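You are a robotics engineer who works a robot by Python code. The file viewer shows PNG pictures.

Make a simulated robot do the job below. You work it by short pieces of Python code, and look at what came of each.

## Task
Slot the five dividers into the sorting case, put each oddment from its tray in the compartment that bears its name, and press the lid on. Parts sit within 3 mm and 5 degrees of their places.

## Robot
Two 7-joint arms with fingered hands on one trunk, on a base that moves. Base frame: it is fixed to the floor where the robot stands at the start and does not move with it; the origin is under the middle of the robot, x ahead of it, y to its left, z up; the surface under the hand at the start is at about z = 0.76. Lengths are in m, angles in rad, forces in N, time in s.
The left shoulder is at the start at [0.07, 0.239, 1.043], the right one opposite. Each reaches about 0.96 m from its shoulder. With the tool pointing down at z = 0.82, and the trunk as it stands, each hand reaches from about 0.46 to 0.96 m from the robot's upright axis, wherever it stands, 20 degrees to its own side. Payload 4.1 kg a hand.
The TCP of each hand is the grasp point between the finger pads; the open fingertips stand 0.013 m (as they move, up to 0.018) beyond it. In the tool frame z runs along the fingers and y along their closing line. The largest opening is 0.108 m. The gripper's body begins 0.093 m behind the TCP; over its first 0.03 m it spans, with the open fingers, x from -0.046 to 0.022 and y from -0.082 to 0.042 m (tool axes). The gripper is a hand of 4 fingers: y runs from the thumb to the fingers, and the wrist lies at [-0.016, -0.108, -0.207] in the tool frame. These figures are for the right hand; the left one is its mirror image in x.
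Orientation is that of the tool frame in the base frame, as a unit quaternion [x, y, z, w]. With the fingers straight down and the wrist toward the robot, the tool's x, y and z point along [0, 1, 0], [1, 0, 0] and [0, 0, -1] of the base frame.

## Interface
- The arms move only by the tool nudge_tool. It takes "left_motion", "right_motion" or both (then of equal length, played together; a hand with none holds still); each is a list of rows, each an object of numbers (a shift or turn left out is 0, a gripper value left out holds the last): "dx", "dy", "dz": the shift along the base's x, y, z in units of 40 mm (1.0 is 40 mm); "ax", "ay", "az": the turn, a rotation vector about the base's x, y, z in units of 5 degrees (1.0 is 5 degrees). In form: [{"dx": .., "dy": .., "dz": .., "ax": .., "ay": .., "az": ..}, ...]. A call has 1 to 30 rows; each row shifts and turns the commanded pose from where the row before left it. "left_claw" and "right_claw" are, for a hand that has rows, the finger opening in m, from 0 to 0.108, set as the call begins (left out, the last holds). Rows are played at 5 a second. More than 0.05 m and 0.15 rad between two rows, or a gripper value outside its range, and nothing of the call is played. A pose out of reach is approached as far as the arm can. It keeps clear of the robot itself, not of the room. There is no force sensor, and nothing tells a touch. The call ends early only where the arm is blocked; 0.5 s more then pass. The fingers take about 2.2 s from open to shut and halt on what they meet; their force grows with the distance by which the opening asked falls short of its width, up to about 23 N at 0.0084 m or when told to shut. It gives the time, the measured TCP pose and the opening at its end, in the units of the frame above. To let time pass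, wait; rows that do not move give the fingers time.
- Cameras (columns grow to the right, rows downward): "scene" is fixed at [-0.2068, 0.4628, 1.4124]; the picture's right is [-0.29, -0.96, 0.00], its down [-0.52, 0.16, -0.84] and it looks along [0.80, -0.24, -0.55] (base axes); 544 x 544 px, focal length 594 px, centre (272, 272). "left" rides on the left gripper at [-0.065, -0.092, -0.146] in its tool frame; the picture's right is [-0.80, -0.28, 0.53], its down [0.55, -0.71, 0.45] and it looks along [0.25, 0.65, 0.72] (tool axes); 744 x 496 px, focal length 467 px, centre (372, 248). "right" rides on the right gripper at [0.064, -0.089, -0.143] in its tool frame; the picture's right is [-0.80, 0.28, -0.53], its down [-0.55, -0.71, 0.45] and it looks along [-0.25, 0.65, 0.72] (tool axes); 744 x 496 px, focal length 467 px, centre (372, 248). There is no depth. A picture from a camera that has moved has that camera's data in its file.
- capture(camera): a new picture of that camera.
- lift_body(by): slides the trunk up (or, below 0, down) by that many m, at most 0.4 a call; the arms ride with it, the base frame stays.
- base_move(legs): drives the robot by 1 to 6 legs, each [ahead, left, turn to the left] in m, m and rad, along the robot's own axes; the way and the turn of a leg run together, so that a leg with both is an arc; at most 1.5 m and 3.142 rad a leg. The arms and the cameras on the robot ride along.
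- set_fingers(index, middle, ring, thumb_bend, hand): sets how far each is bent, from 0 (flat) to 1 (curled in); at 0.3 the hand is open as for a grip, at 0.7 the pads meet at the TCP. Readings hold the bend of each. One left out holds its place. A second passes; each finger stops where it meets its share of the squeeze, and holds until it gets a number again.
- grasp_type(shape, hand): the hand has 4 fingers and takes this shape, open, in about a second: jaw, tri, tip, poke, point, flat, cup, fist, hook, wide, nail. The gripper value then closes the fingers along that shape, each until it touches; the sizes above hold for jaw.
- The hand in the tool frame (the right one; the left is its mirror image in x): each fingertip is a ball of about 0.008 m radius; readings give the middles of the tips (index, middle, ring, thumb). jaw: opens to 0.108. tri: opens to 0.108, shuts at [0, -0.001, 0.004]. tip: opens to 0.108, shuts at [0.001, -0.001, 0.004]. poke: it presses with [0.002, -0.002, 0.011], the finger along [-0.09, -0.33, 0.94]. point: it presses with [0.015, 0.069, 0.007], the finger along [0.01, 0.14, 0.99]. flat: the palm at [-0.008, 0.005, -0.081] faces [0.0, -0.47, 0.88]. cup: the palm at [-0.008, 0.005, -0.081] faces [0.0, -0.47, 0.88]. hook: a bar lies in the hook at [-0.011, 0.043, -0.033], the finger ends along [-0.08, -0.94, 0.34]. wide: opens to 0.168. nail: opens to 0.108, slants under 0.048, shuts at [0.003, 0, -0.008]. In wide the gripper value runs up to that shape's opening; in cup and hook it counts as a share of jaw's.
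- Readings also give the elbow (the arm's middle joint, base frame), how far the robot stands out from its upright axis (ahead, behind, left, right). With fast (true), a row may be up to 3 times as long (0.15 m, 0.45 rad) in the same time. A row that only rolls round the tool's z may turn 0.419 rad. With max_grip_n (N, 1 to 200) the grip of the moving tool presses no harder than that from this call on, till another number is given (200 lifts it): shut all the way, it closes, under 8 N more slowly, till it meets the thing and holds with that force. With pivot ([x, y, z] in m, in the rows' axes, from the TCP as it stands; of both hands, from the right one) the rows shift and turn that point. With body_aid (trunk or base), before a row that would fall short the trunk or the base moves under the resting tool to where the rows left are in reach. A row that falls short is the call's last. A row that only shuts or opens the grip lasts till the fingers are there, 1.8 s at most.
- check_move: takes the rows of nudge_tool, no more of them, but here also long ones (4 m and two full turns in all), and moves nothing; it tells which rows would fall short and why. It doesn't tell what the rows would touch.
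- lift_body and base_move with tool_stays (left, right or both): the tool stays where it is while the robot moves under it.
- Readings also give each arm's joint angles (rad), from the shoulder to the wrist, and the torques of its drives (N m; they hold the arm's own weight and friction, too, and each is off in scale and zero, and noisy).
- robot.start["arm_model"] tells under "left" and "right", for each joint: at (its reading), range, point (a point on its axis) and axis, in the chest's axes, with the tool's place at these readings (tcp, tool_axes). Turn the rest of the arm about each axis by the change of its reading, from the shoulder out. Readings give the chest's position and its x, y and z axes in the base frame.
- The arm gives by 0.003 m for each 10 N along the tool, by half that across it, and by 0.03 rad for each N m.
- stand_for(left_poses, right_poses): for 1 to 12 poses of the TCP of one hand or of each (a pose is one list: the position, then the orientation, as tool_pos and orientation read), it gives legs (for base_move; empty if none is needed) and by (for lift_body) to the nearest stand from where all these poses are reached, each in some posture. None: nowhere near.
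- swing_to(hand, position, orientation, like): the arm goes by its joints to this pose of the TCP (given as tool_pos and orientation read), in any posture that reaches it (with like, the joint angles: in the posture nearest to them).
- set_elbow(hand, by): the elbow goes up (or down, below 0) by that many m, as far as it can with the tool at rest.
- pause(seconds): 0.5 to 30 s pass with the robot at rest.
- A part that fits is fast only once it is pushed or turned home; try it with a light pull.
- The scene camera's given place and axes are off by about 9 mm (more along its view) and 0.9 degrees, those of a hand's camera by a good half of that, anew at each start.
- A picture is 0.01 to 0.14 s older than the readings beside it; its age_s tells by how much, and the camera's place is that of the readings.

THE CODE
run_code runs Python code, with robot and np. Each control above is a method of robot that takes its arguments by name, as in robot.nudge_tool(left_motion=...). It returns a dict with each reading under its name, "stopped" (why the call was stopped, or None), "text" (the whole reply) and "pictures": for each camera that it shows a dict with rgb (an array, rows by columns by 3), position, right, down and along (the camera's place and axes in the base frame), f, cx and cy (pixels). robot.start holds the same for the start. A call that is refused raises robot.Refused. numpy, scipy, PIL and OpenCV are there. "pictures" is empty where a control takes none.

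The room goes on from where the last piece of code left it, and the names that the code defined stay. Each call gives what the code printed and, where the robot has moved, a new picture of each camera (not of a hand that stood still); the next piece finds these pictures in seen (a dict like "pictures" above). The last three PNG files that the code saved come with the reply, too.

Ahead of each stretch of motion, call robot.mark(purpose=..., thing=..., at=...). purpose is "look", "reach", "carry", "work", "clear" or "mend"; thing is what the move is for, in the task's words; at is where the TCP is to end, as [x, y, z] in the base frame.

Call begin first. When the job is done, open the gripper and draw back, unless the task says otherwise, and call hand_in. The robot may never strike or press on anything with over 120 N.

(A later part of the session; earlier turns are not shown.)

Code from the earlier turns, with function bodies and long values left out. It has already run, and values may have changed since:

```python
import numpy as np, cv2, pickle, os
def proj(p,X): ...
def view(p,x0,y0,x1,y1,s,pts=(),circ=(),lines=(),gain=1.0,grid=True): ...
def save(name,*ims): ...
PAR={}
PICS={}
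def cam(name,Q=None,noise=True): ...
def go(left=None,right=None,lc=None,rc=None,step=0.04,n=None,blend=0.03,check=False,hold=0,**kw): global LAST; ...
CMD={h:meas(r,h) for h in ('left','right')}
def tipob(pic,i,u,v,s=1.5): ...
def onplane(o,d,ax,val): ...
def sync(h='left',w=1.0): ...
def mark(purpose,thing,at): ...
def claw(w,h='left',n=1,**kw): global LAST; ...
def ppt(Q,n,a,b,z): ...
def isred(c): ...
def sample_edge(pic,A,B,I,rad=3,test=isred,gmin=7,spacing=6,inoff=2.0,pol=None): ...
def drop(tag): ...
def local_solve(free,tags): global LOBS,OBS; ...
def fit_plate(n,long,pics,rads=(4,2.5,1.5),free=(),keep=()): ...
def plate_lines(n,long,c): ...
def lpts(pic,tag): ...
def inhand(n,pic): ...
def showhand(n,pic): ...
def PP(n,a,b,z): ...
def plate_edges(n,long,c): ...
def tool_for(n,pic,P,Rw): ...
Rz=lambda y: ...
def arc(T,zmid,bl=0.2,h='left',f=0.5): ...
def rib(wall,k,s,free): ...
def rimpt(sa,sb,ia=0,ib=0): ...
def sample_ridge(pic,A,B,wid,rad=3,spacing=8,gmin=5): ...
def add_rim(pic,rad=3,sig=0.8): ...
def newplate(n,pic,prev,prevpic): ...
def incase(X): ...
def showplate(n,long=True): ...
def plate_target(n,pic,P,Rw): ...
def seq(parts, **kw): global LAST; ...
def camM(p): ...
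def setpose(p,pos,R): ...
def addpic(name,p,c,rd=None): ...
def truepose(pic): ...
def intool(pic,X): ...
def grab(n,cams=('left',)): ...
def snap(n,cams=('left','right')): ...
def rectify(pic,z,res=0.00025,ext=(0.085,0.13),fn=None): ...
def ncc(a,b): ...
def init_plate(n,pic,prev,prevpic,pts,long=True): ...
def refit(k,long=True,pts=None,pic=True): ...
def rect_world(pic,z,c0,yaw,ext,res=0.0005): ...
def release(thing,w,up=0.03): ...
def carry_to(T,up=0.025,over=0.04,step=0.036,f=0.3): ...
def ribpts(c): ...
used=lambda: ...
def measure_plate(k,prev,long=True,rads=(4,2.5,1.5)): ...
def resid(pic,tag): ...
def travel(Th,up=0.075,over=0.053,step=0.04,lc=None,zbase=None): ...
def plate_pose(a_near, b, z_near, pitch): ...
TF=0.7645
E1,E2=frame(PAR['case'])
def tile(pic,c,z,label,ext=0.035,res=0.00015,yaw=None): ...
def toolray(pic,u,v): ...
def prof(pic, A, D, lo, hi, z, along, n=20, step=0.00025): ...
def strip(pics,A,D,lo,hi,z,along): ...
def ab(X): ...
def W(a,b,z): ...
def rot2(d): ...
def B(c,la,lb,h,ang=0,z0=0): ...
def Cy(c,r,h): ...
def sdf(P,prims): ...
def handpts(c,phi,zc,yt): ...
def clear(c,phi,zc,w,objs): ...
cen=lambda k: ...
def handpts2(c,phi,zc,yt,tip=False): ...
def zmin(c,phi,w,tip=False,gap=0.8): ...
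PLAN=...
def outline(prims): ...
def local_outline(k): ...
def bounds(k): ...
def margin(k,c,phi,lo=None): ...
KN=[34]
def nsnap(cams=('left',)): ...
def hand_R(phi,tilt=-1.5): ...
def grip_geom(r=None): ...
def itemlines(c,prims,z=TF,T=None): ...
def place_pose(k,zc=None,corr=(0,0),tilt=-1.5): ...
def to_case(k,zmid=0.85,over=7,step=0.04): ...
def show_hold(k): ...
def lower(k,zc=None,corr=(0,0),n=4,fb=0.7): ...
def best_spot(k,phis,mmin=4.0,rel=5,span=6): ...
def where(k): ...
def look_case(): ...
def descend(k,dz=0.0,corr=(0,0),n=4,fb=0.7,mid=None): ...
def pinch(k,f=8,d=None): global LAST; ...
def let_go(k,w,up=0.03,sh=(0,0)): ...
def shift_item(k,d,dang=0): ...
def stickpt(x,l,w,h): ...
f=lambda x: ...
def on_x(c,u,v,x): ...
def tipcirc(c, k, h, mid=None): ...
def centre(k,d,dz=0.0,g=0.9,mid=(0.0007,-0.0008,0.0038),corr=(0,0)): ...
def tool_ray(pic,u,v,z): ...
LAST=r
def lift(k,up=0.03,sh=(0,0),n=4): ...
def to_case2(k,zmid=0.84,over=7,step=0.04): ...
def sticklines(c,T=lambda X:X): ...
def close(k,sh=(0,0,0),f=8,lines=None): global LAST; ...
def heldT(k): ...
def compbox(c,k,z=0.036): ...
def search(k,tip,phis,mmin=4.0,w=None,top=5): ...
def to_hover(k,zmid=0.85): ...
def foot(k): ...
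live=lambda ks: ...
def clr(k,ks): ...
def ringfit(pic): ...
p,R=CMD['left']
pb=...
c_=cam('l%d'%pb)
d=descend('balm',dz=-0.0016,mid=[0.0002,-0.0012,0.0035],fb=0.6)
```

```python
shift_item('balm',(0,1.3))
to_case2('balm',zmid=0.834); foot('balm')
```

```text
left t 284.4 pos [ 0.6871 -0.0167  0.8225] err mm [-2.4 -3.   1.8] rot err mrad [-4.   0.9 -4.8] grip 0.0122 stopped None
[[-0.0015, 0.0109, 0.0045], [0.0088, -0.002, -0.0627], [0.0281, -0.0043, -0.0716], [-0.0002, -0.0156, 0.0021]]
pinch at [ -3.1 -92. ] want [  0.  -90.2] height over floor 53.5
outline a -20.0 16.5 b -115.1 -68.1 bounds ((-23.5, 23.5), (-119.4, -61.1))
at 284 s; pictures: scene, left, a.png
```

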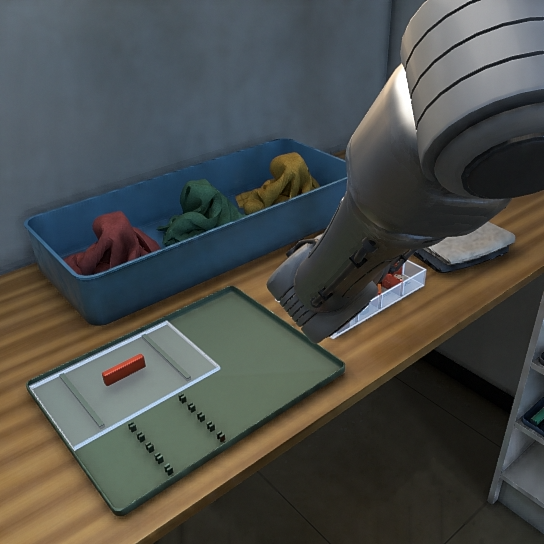

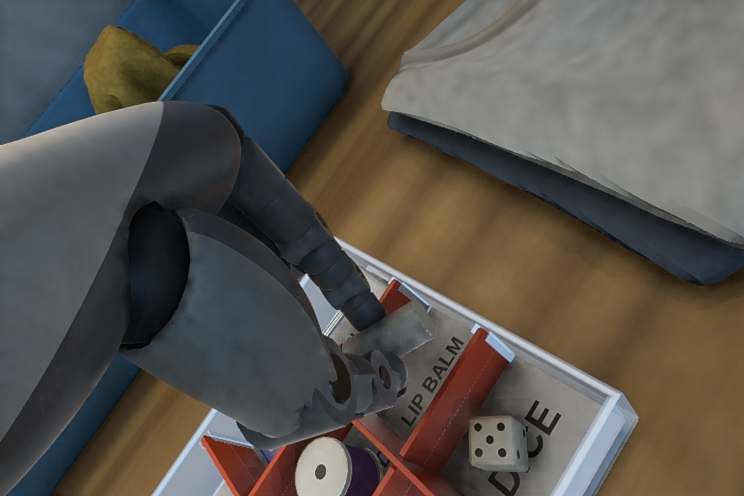

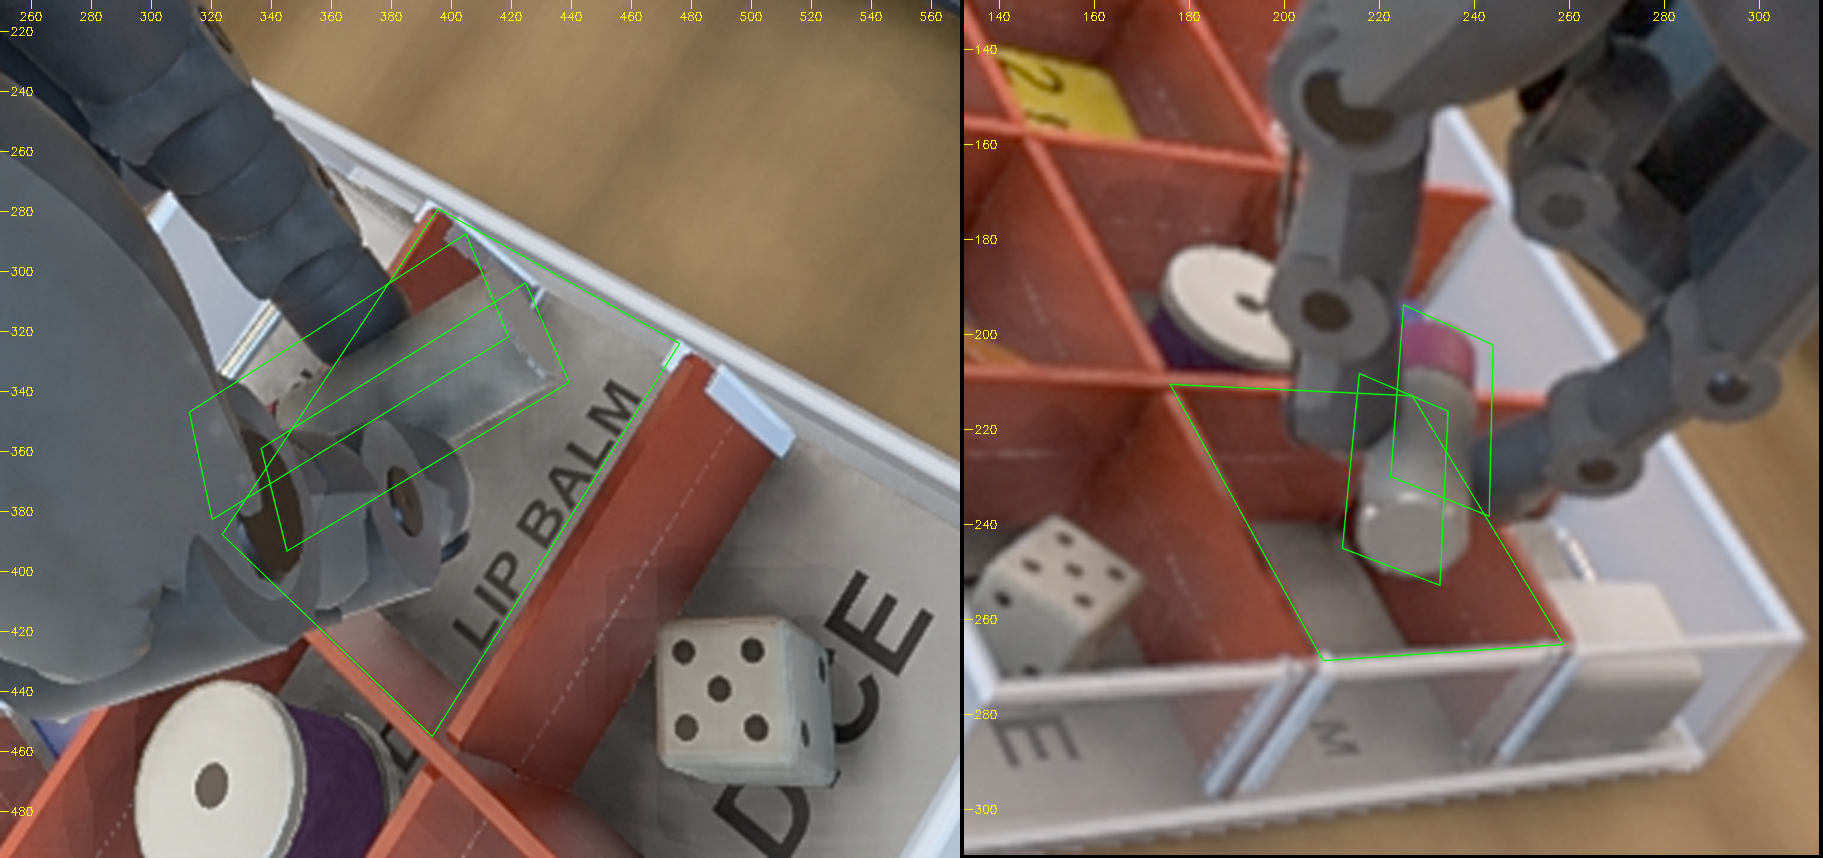

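```python
k='balm'; p,R=CMD['left']; s=np.r_[(1.5*E1+1.5*E2)[:2]/1000,0]
r=go(left=[(p+s+[0,0,-0.005],R,0.004),(p+s+[0,0,-0.016],R)],n=4); where(k); foot(k); show_hold(k)
```

```text
left t 285.6 pos [ 0.6881 -0.0154  0.8064] err mm [-2.2 -3.6  1.7] rot err mrad [-4.   0.9 -4.8] grip 0.0122 stopped None
pinch at [ -1.6 -91.2] want [  0.  -90.2] height over floor 37.4
outline a -18.6 17.9 b -114.3 -67.3 bounds ((-23.5, 23.5), (-119.4, -61.1))
at 286 s; pictures: scene, left, a.png
```

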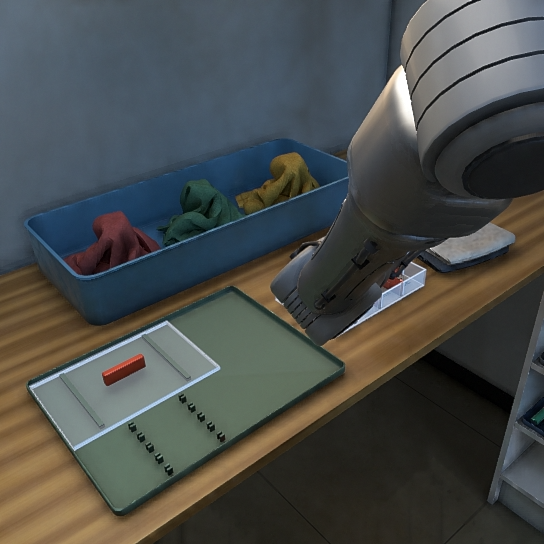

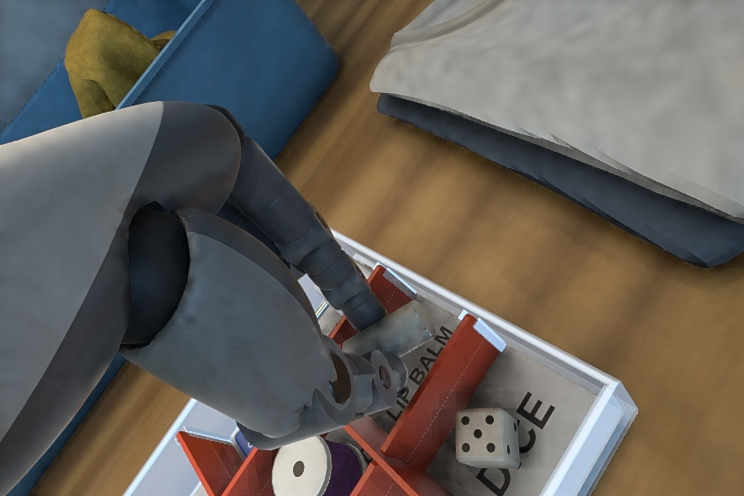

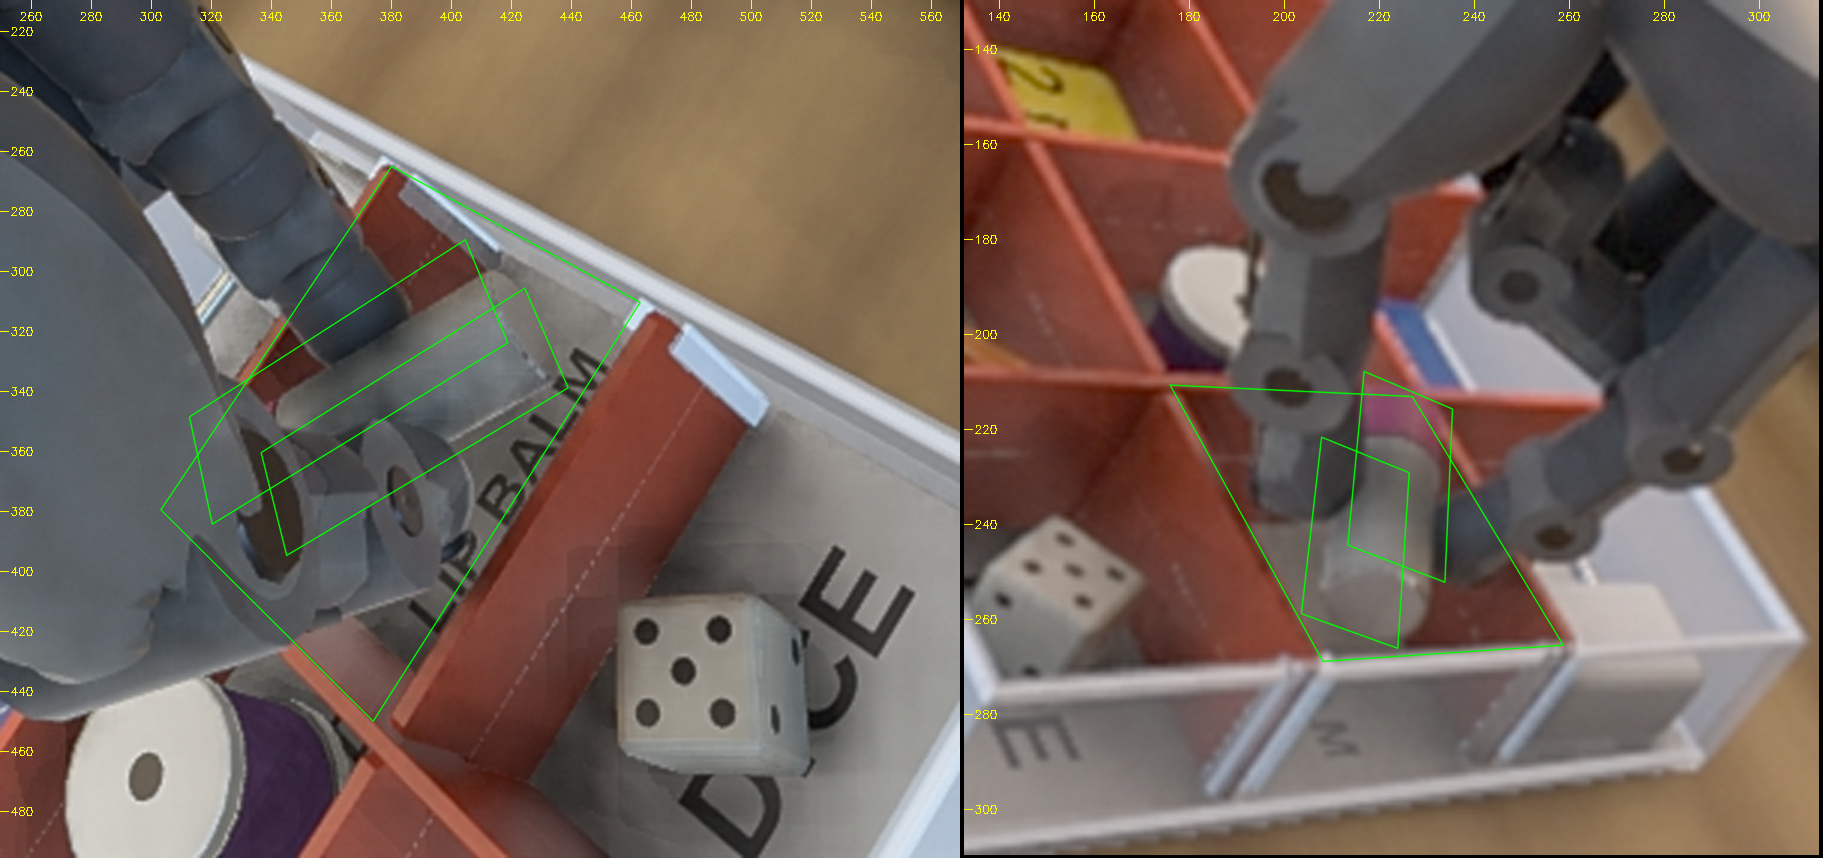

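```python
r=let_go('balm',0.0205,0.04)
look_case()
```

```text
left t 287.9 pos [ 0.6891 -0.0151  0.8469] err mm [-1.2 -3.3  2.2] rot err mrad [ 1.3 -5.1 -3.2] grip 0.0185 stopped None
[21.58, 2.64, 8.85, 9.51, -0.64, 0.4, 0.41]
at 288 s; pictures: scene, left, a.png
```

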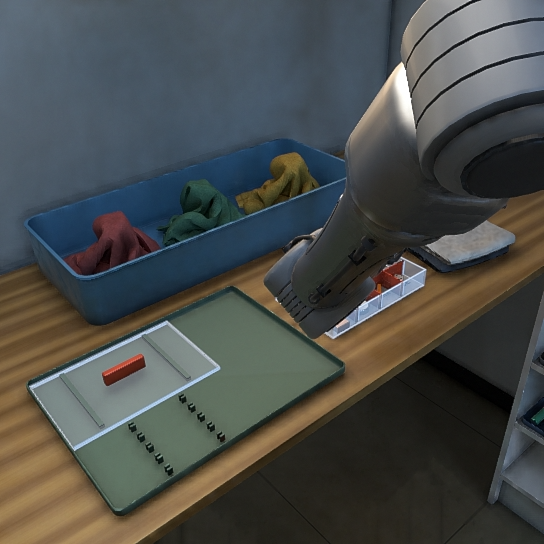

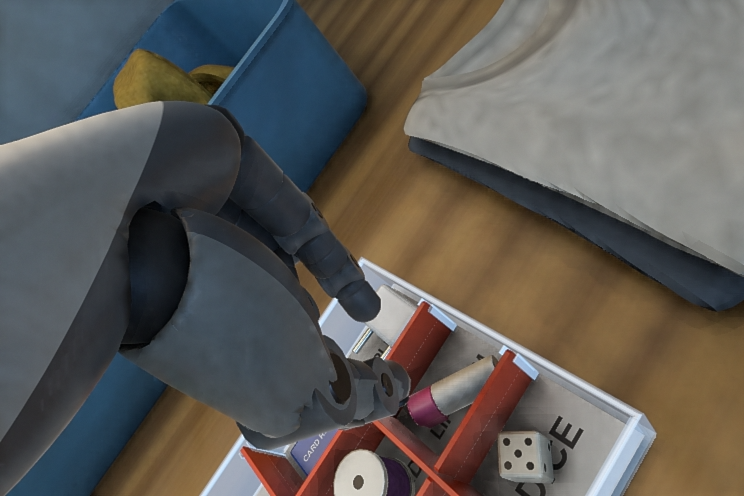

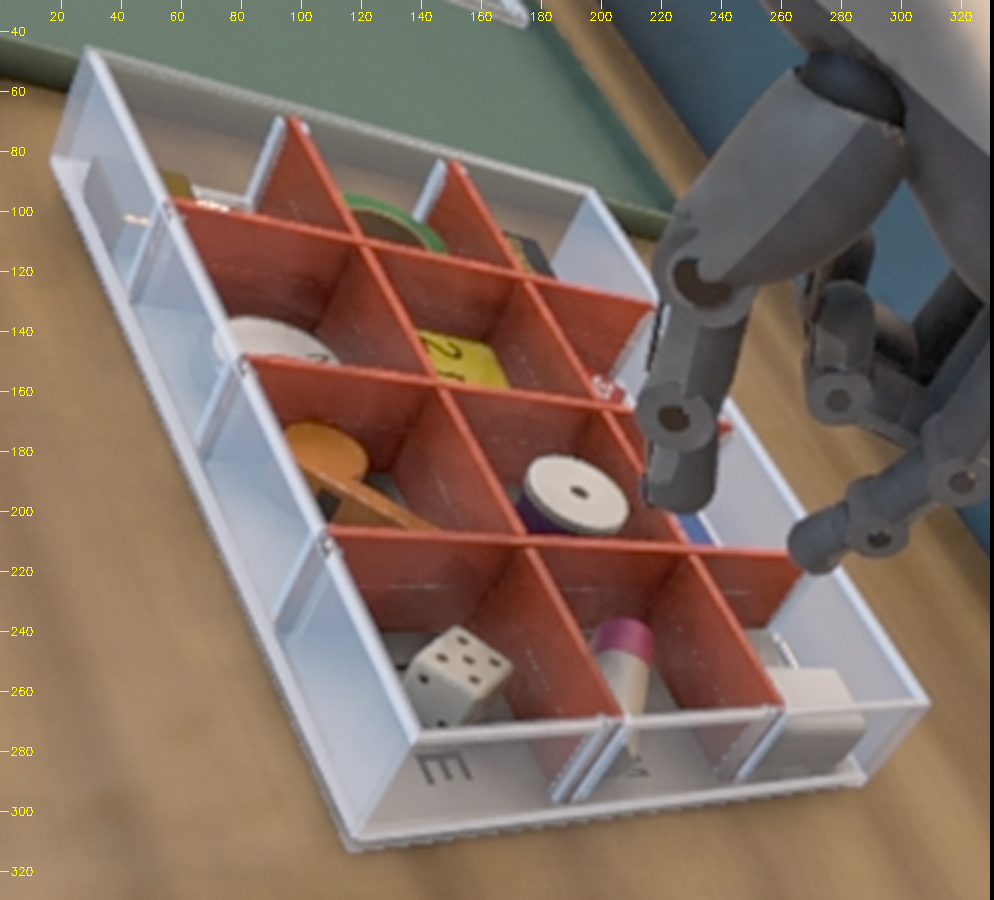

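```python
print({k:v for k,v in PAR.items() if not k.startswith('n_')})
Lc=np.r_[PAR['lid'][:2],TF+0.007]
for nm in PICS:
    if nm.endswith('_'): continue
    c=cam(nm); q=proj(c,Lc); d=Lc-c['position']
    if d@c['along']>0 and -50<q[0]<c['rgb'].shape[1]+50 and -50<q[1]<c['rgb'].shape[0]+50: print(nm,q.round(),round(np.linalg.norm(d),2),end='; ')
```

```text
{'scene': array([ 0.0004, -0.0082,  0.0019,  0.0016, -0.0197,  0.0168]), 'left': array([ 0.0024,  0.002 ,  0.003 , -0.0032, -0.0055, -0.0004]), 'right': array([ 0.0055,  0.0065, -0.0153, -0.0057,  0.0102, -0.0043]), 'z0': array([0.763]), 'case': array([0.6515, 0.0686, 0.4024]), 'cdim': array([0.2454, 0.1552, 0.0377]), 'ddim': array([0.2364, 0.1475, 0.0024]), 'dtop': array([0.0355]), 'l1': array([0.4492, 0.4601, 0.4114]), 'l2': array([0.4267, 0.4503, 0.4066]), 's1': array([0.4615, 0.33  , 0.4346]), 's2': array([0.3811, 0.4307, 0.404 ]), 's3': array([0.3829, 0.3379, 0.4117]), 'notch': array([0.0596]), 'lid': array([0.539 , 0.4986, 0.4059]), 'ldim': array([0.2494, 0.1629, 0.01  ]), 'blk1': array([0.4236, 0.4024, 0.7755]), 'blk2': array([0.4173, 0.3997, 0.7772]), 'st1': array([0.5056, 0.4075, 0.7694]), 'hook': array([0.6016, 0.3428, 0.7766]), 'pl': array([0.2376, 0.1479, 0.0333, 0.0024, 0.0597, 0.0496, 0.0034]), 'h4': array([ 0.4271,  0.451 ,  0.8697, -0.0113, -0.0389,  0.4971]), 'rib': array([0.0032, 0.06  , 0.0494, 0.0035, 0.0033, 0.0038]), 'h5': array([0.6308, 0.0575, 0.8546, 0.0135, 0.005 , 0.3933]), 'h6': array([ 0.6285,  0.0601,  0.8372,  0.0009, -0.0119,  0.3912]), 'h7': array([ 0.6287,  0.058 ,  0.8266,  0.0036, -0.0007,  0.4038]), 'h8': array([ 0.6289,  0.0595,  0.7989, -0.0015, -0.001 ,  0.4034]), 't1': array([ 0.452 ,  0.46  ,  0.7965, -0.0075,  0.0481,  0.4104]), 'h9': array([ 0.453 ,  0.461 ,  0.7971, -0.0254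,  0.1106,  0.4088]), 'h10': array([ 0.4528,  0.4615,  0.8694, -0.0416,  0.1067,  0.4569]), 'h11': array([0.6727, 0.0757, 0.8445, 0.0141, 0.0222, 0.341 ]), 'h12': array([ 0.6743,  0.079 ,  0.8366,  0.0008, -0.0017,  0.4064]), 'h13': array([ 0.6745,  0.0791,  0.8246,  0.0069, -0.01  ,  0.4063]), 'h14': array([ 0.6746,  0.0787,  0.799 ,  0.0045, -0.027 ,  0.3996]), 'h15': array([ 0.3822,  0.3398,  0.7969, -0.0047,  0.0056,  0.4059]), 'h16': array([0.3837, 0.3392, 0.8699, 0.0134, 0.0529, 0.4675]), 'h17': array([ 0.6285,  0.1246,  0.8433,  0.009 , -0.004 , -1.1728]), 'h18': array([ 0.6283,  0.1233,  0.8376, -0.0159,  0.011 , -1.185 ]), 'h19': array([ 0.6273,  0.1245,  0.8247, -0.0017, -0.0071, -1.1687]), 'h20': array([ 0.6288,  0.1239,  0.7993,  0.0058,  0.0156, -1.173 ]), 'h21': array([ 0.3832,  0.4316,  0.7988, -0.0214,  0.0954,  0.4072]), 'h22': array([ 0.3814,  0.4323,  0.8686, -0.0042,  0.0153,  0.4154]), 'h23': array([ 0.6522,  0.0708,  0.8406,  0.0063,  0.0014, -1.1703]), 'h24': array([ 0.6508,  0.0683,  0.8244, -0.1143,  0.0824, -1.1769]), 'h25': array([ 0.6524,  0.0678,  0.8369,  0.0573, -0.0312, -1.1735]), 'h26': array([ 0.6494,  0.0683,  0.8342,  0.0523, -0.0349, -1.1574]), 'h27': array([ 0.6512,  0.0684,  0.8249, -0.    ,  0.0024, -1.172 ]), 'h28': array([ 0.6521,  0.0687,  0.7991,  0.0001,  0.0019, -1.1724]), 't2': array([0.4616, 0.3301, 0.7973, 0.0134, 0.0115, 0.4334]), 'h29': array([0.4601, 0.3297, 0.7979, 0.0005, 0.0034, 0.4263]), 'h30': array([0.4624, 0.3307, 0.8693, 0.0021, 0.0641, 0.4022]), 'h31': array([ 0.6749,  0.0146,  0.8413,  0.0255, -0.0121, -1.1748]), 'h32': array([ 0.6733,  0.0122,  0.8343,  0.0496, -0.0308, -1.175 ]), 'h33': array([ 0.6743,  0.014 ,  0.8259, -0.0095, -0.0169, -1.1698]), 'h34': array([ 0.675 ,  0.0135,  0.7996,  0.0096,  0.0084, -1.1646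]), 'f_dice': array([0.4627, 0.2691, 0.7822]), 'f_compass': array([0.5317, 0.2253, 0.7756]), 'f_padlock': array([0.5357, 0.2622, 0.7759]), 'f_cell': array([0.4902, 0.2294, 0.7797]), 'f_stick': array([0.4657, 0.295 , 0.7703]), 'f_tapem': array([0.5698, 0.3398, 0.781 ]), 'f_pin': array([0.6072, 0.2997, 0.7754]), 'f_whistle': array([0.6343, 0.2706, 0.7802]), 'f_whistlec': array([0.6035, 0.252 , 0.7802]), 'f_card': array([0.6808, 0.286 , 0.7753]), 'f_tape': array([0.6418, 0.3773, 0.7816]), 'f_balm': array([0.6403, 0.3226, 0.7729]), 'f_thread': array([0.4297, 0.3225, 0.7918])}
s0 [126. 376.] 0.98; l0 [491. 347.] 0.43; l1 [449. 264.] 0.34; r1 [ 82. -40.] 0.83; s1 [126. 376.] 0.98; l2 [389. 191.] 0.29; s2 [126. 376.] 0.98; l3 [370. 170.] 0.28; s3 [126. 376.] 0.98; l4 [427. 232.] 0.33; s4 [126. 376.] 0.98; r5 [ 82. -40.] 0.83; r6 [ 82. -39.] 0.83; r7 [ 82. -40.] 0.83; r8 [ 82. -40.] 0.83; l9 [387. 220.] 0.28; l10 [428. 252.] 0.31; r11 [ 81. -40.] 0.83; r12 [ 81. -40.] 0.83; r13 [ 81. -40.] 0.83; r14 [ 81. -40.] 0.83; l15 [247. 208.] 0.39; l16 [286. 234.] 0.41; r17 [ 81. -39.] 0.83; r18 [ 82. -39.] 0.83; r19 [ 82. -39.] 0.83; r20 [ 82. -39.] 0.83; l21 [337. 167.] 0.34; l22 [375. 202.] 0.36; r23 [ 81. -39.] 0.83; r24 [ 81. -39.] 0.83; r25 [ 82. -39.] 0.83; r26 [ 81. -40.] 0.83; r27 [ 81. -40.] 0.83; r28 [ 81. -39.] 0.83; l29 [212. 290.] 0.35; l30 [260. 316.] 0.38; r31 [ 81. -40.] 0.83; r32 [ 81. -40.] 0.83; r33 [ 81. -39.] 0.83; r34 [ 81. -39.] 0.83; r35 [ 80. -41.] 0.83; l36 [268. 133.] 0.39; l37 [246. 113.] 0.38; r38 [ 80. -41.] 0.83; r39 [ 80. -41.] 0.83; r40 [ 80. -41.] 0.83; r43 [ 80. -40.] 0.83; r44 [ 80. -40.] 0.83; r45 [ 81. -40.] 0.83; l46 [215. 250.] 0.37; l47 [185. 237.] 0.36; r48 [ 81. -40.] 0.83; r49 [ 81. -40.] 0.83; r50 [ 81. -40.] 0.83; r53 [ 80. -41.] 0.83; l54 [237.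 169.] 0.43; r54 [ 80. -41.] 0.83; l55 [198. 162.] 0.42; r55 [ 80. -41.] 0.83; s55 [126. 376.] 0.98; l56 [193. 190.] 0.43; l57 [168. 174.] 0.42; r57 [ 81. -40.] 0.83; l58 [165. 177.] 0.42; l59 [166. 174.] 0.41; r59 [ 82. -40.] 0.83; l60 [200. 192.] 0.43; l61 [197. 119.] 0.57; r61 [ 81. -39.] 0.83; l62 [189. 112.] 0.57; r62 [ 82. -39.] 0.83; l63 [210. 132.] 0.58; r63 [ 81. -39.] 0.83; r68 [ 81. -40.] 0.83; r69 [ 82. -40.] 0.83; r70 [ 82. -40.] 0.83; r74 [ 81. -40.] 0.83; r75 [ 81. -40.] 0.83; r76 [ 81. -40.] 0.83; r79 [ 81. -42.] 0.83; r80 [ 81. -42.] 0.83; r81 [ 80. -42.] 0.83; r85 [ 81. -40.] 0.83; r86 [ 81. -40.] 0.83; r87 [ 81. -41.] 0.83; r90 [ 81. -40.] 0.83; r91 [ 81. -40.] 0.83; r92 [ 82. -41.] 0.83; l93 [166. 443.] 0.31; l94 [122. 449.] 0.29; r95 [ 82. -41.] 0.83; r96 [ 83. -40.] 0.83; r97 [ 82. -41.] 0.83; l101 [  8. 522.] 0.49; r101 [ 82. -41.] 0.83; l102 [ -7. 525.] 0.48; r102 [ 81. -40.] 0.83; l103 [ 38. 526.] 0.49; r103 [ 81. -40.] 0.83; r107 [ 80. -40.] 0.83; r108 [ 80. -40.] 0.83; r109 [ 80. -40.] 0.83;
at 288 s; pictures: none, as the robot has not moved
```

```python
save('a.png',view(cam('l2'),180,0,744,400,3,gain=1.2))
save('b.png',view(cam('l0'),300,180,744,496,4,gain=1.2))
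save('c.png',view(cam('l22'),180,40,620,330,4,gain=1.2))
```

```text
at 288 s; pictures: a.png, b.png, c.png
```

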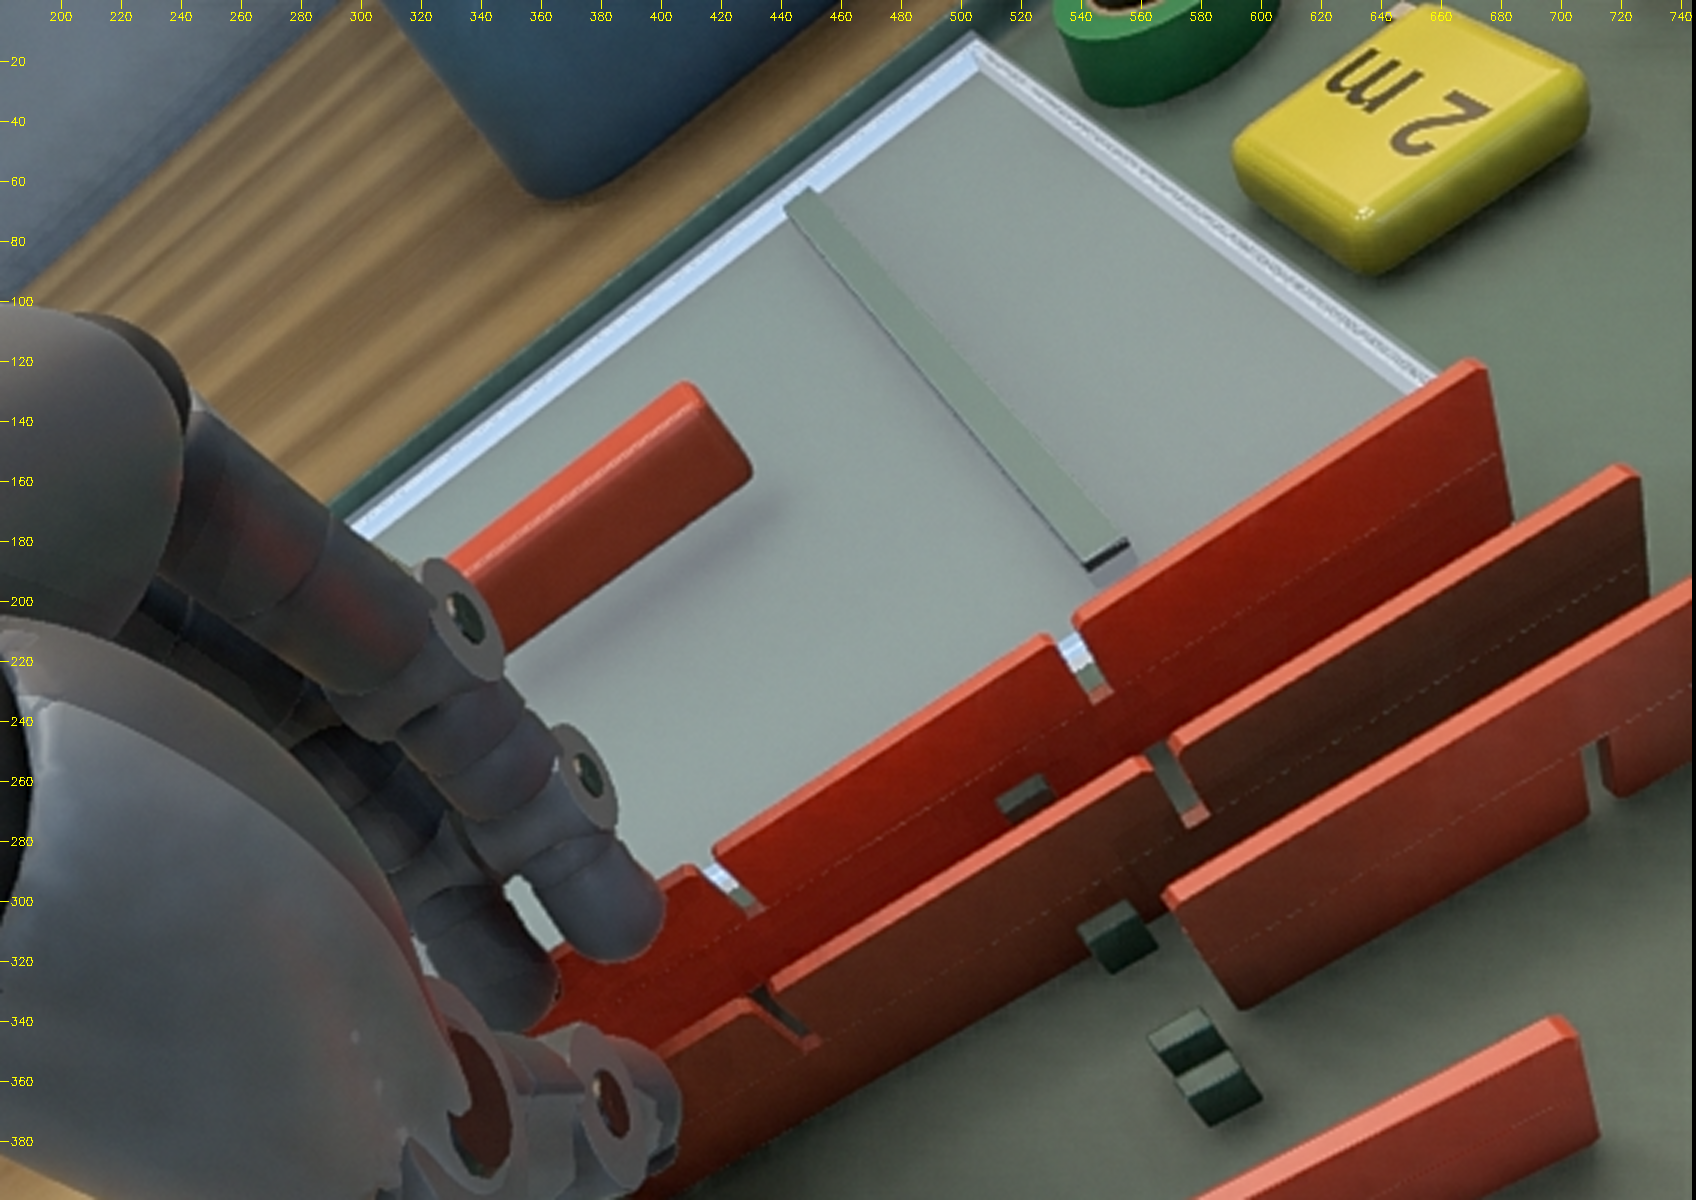

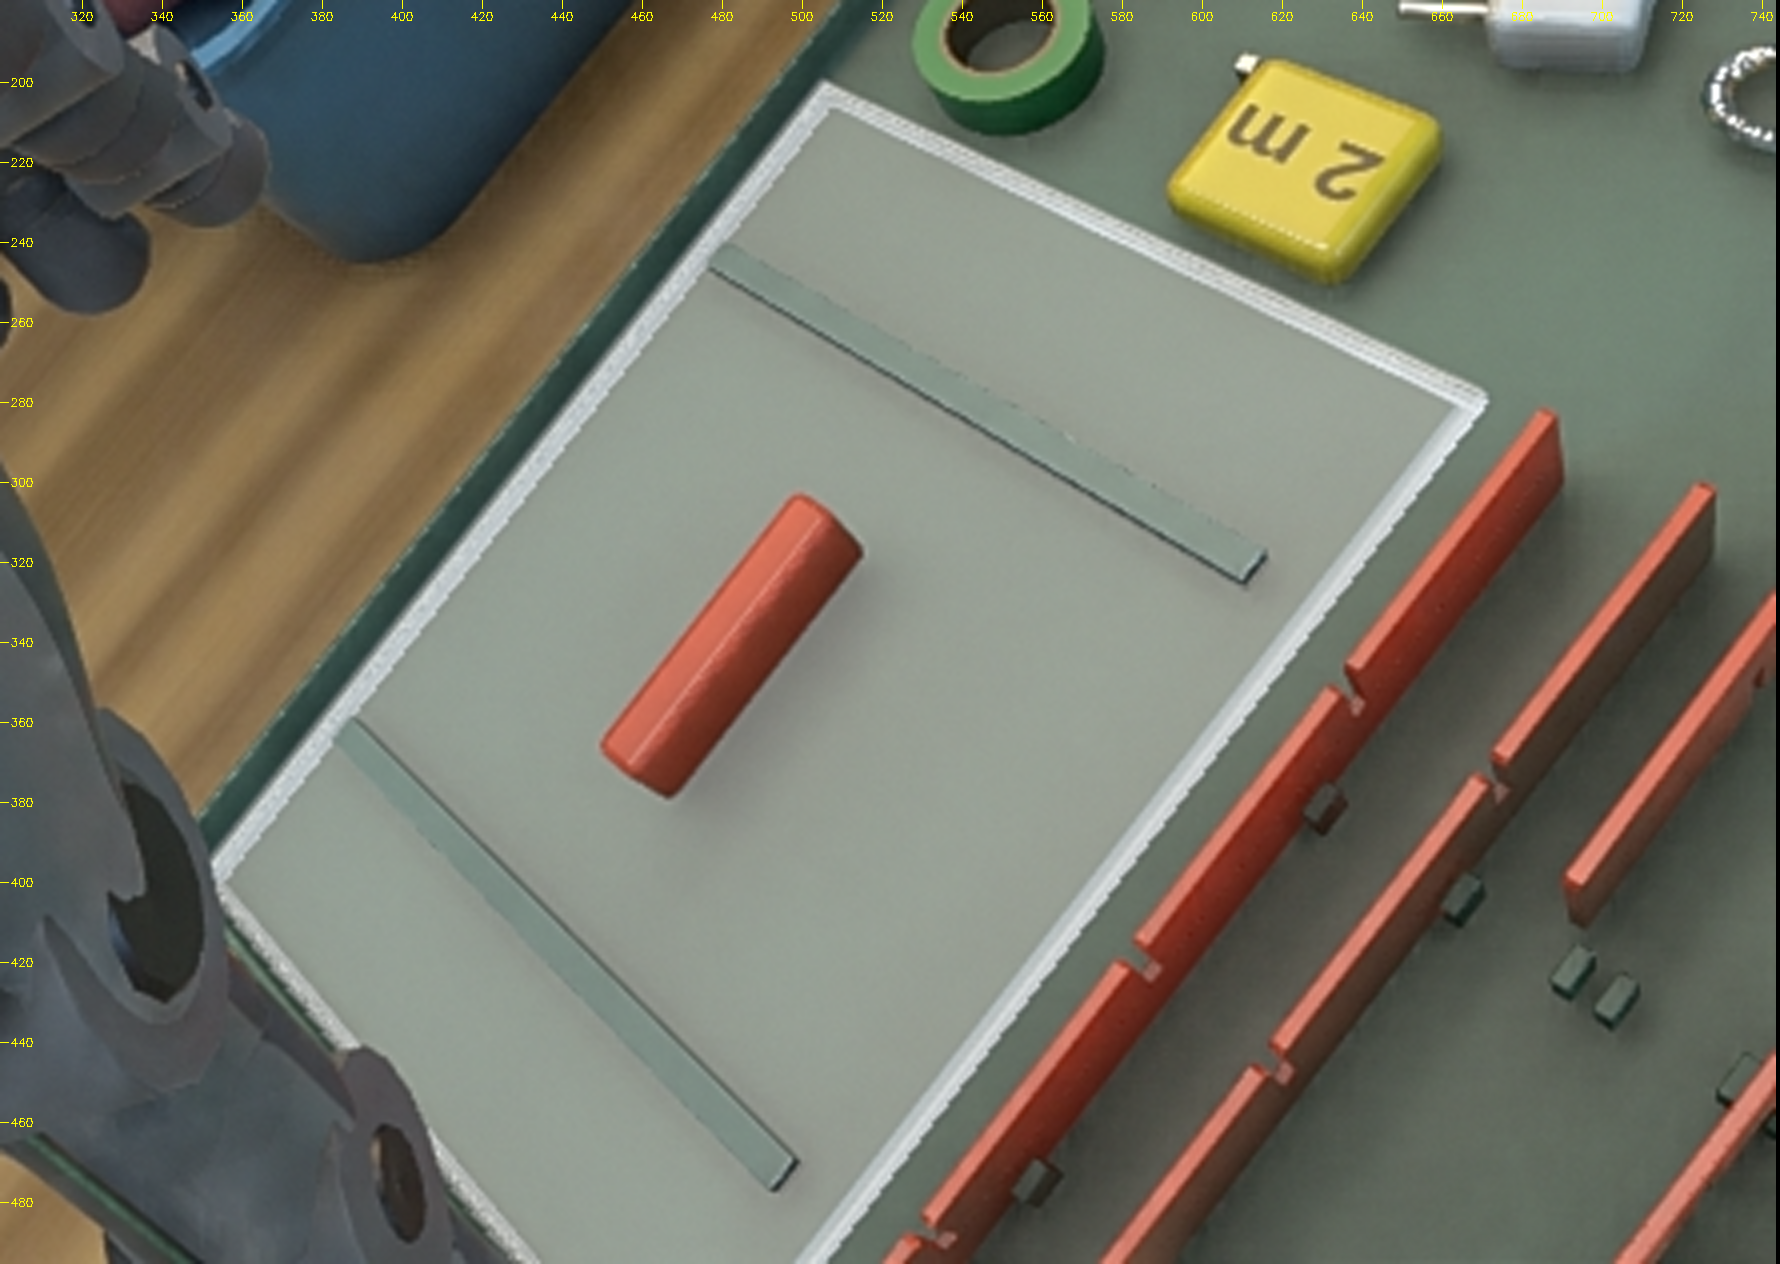

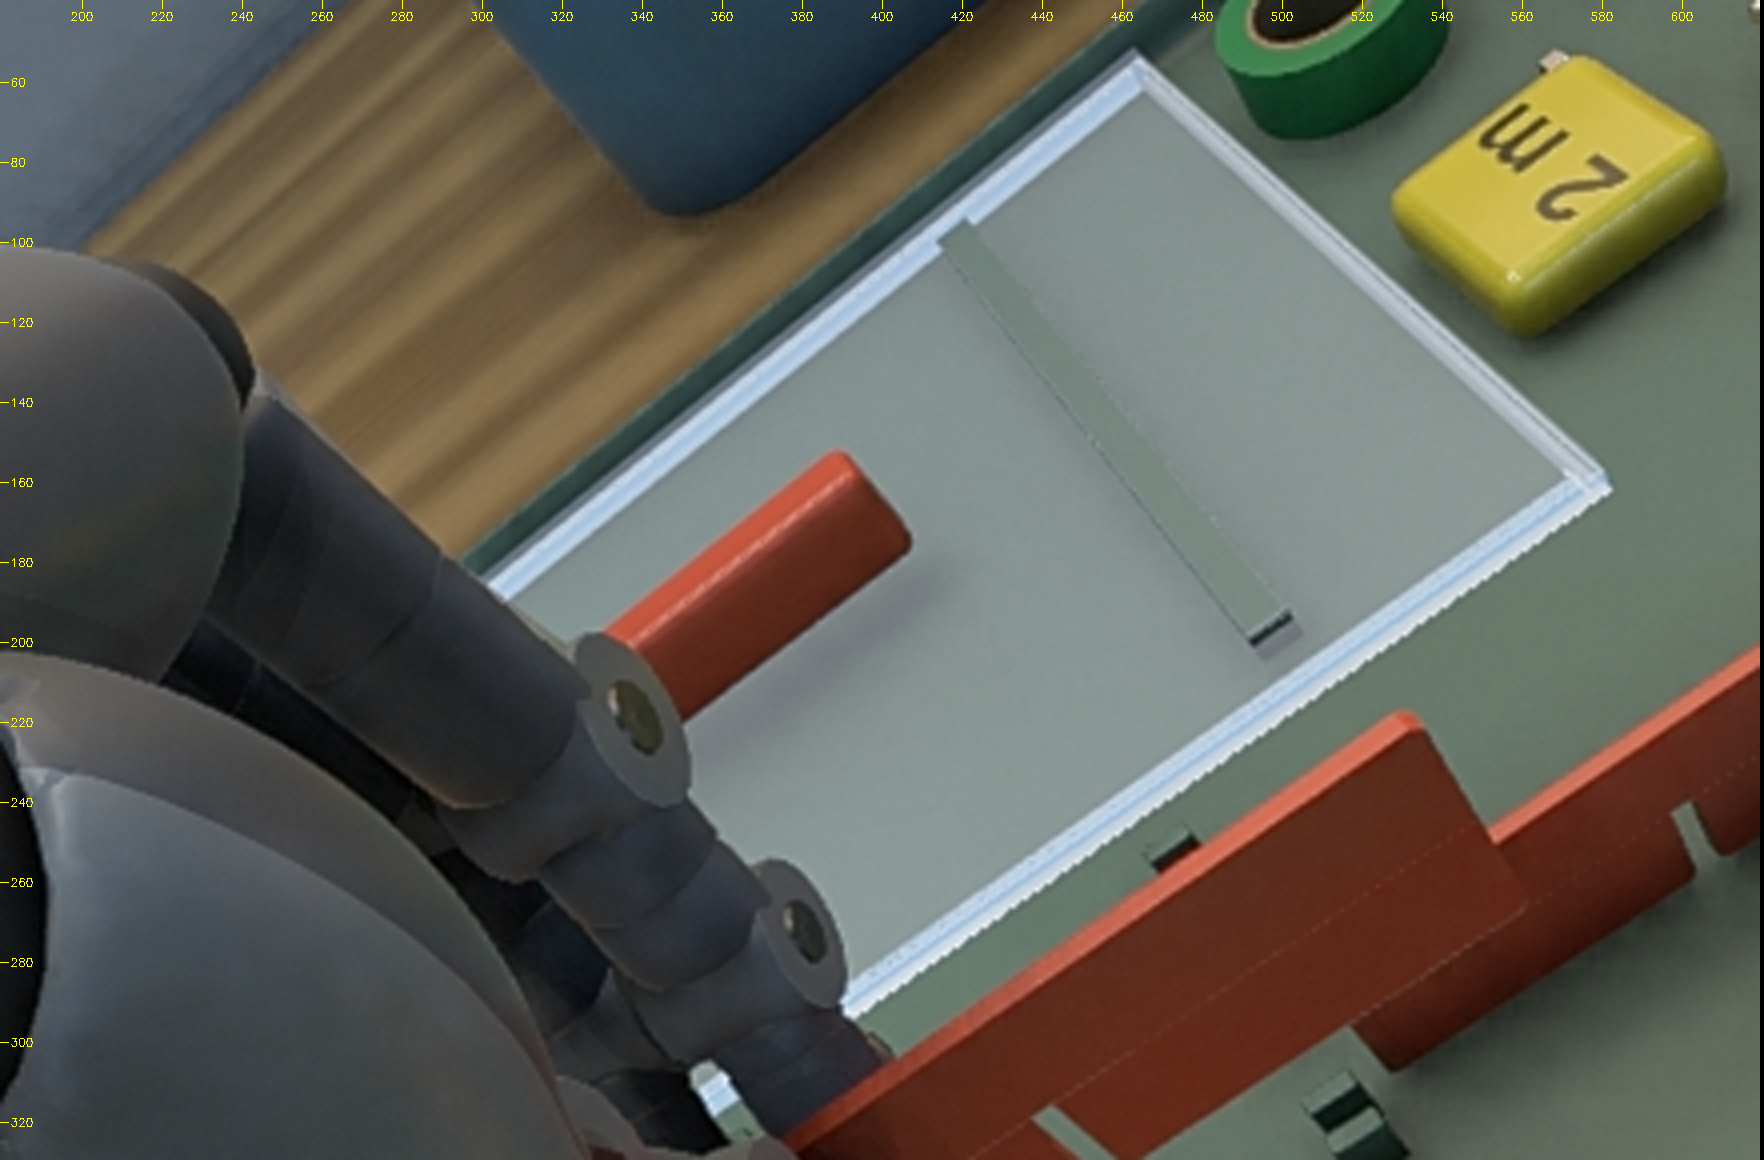

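```python
save('a.png',view(cam('l98'),305,310,375,380,13,gain=1.0),view(cam('l22'),550,130,610,190,15,gain=1.0))
save('b.png',view(cam('l93'),60,380,220,496,8,gain=1.2),view(cam('l0'),640,260,690,310,14,gain=1.0))
save('c.png',view(cam('l46'),295,70,400,260,5,gain=1.0),view(cam('l46'),80,350,170,440,10,gain=1.0))
```

```text
at 288 s; pictures: a.png, b.png, c.png
```

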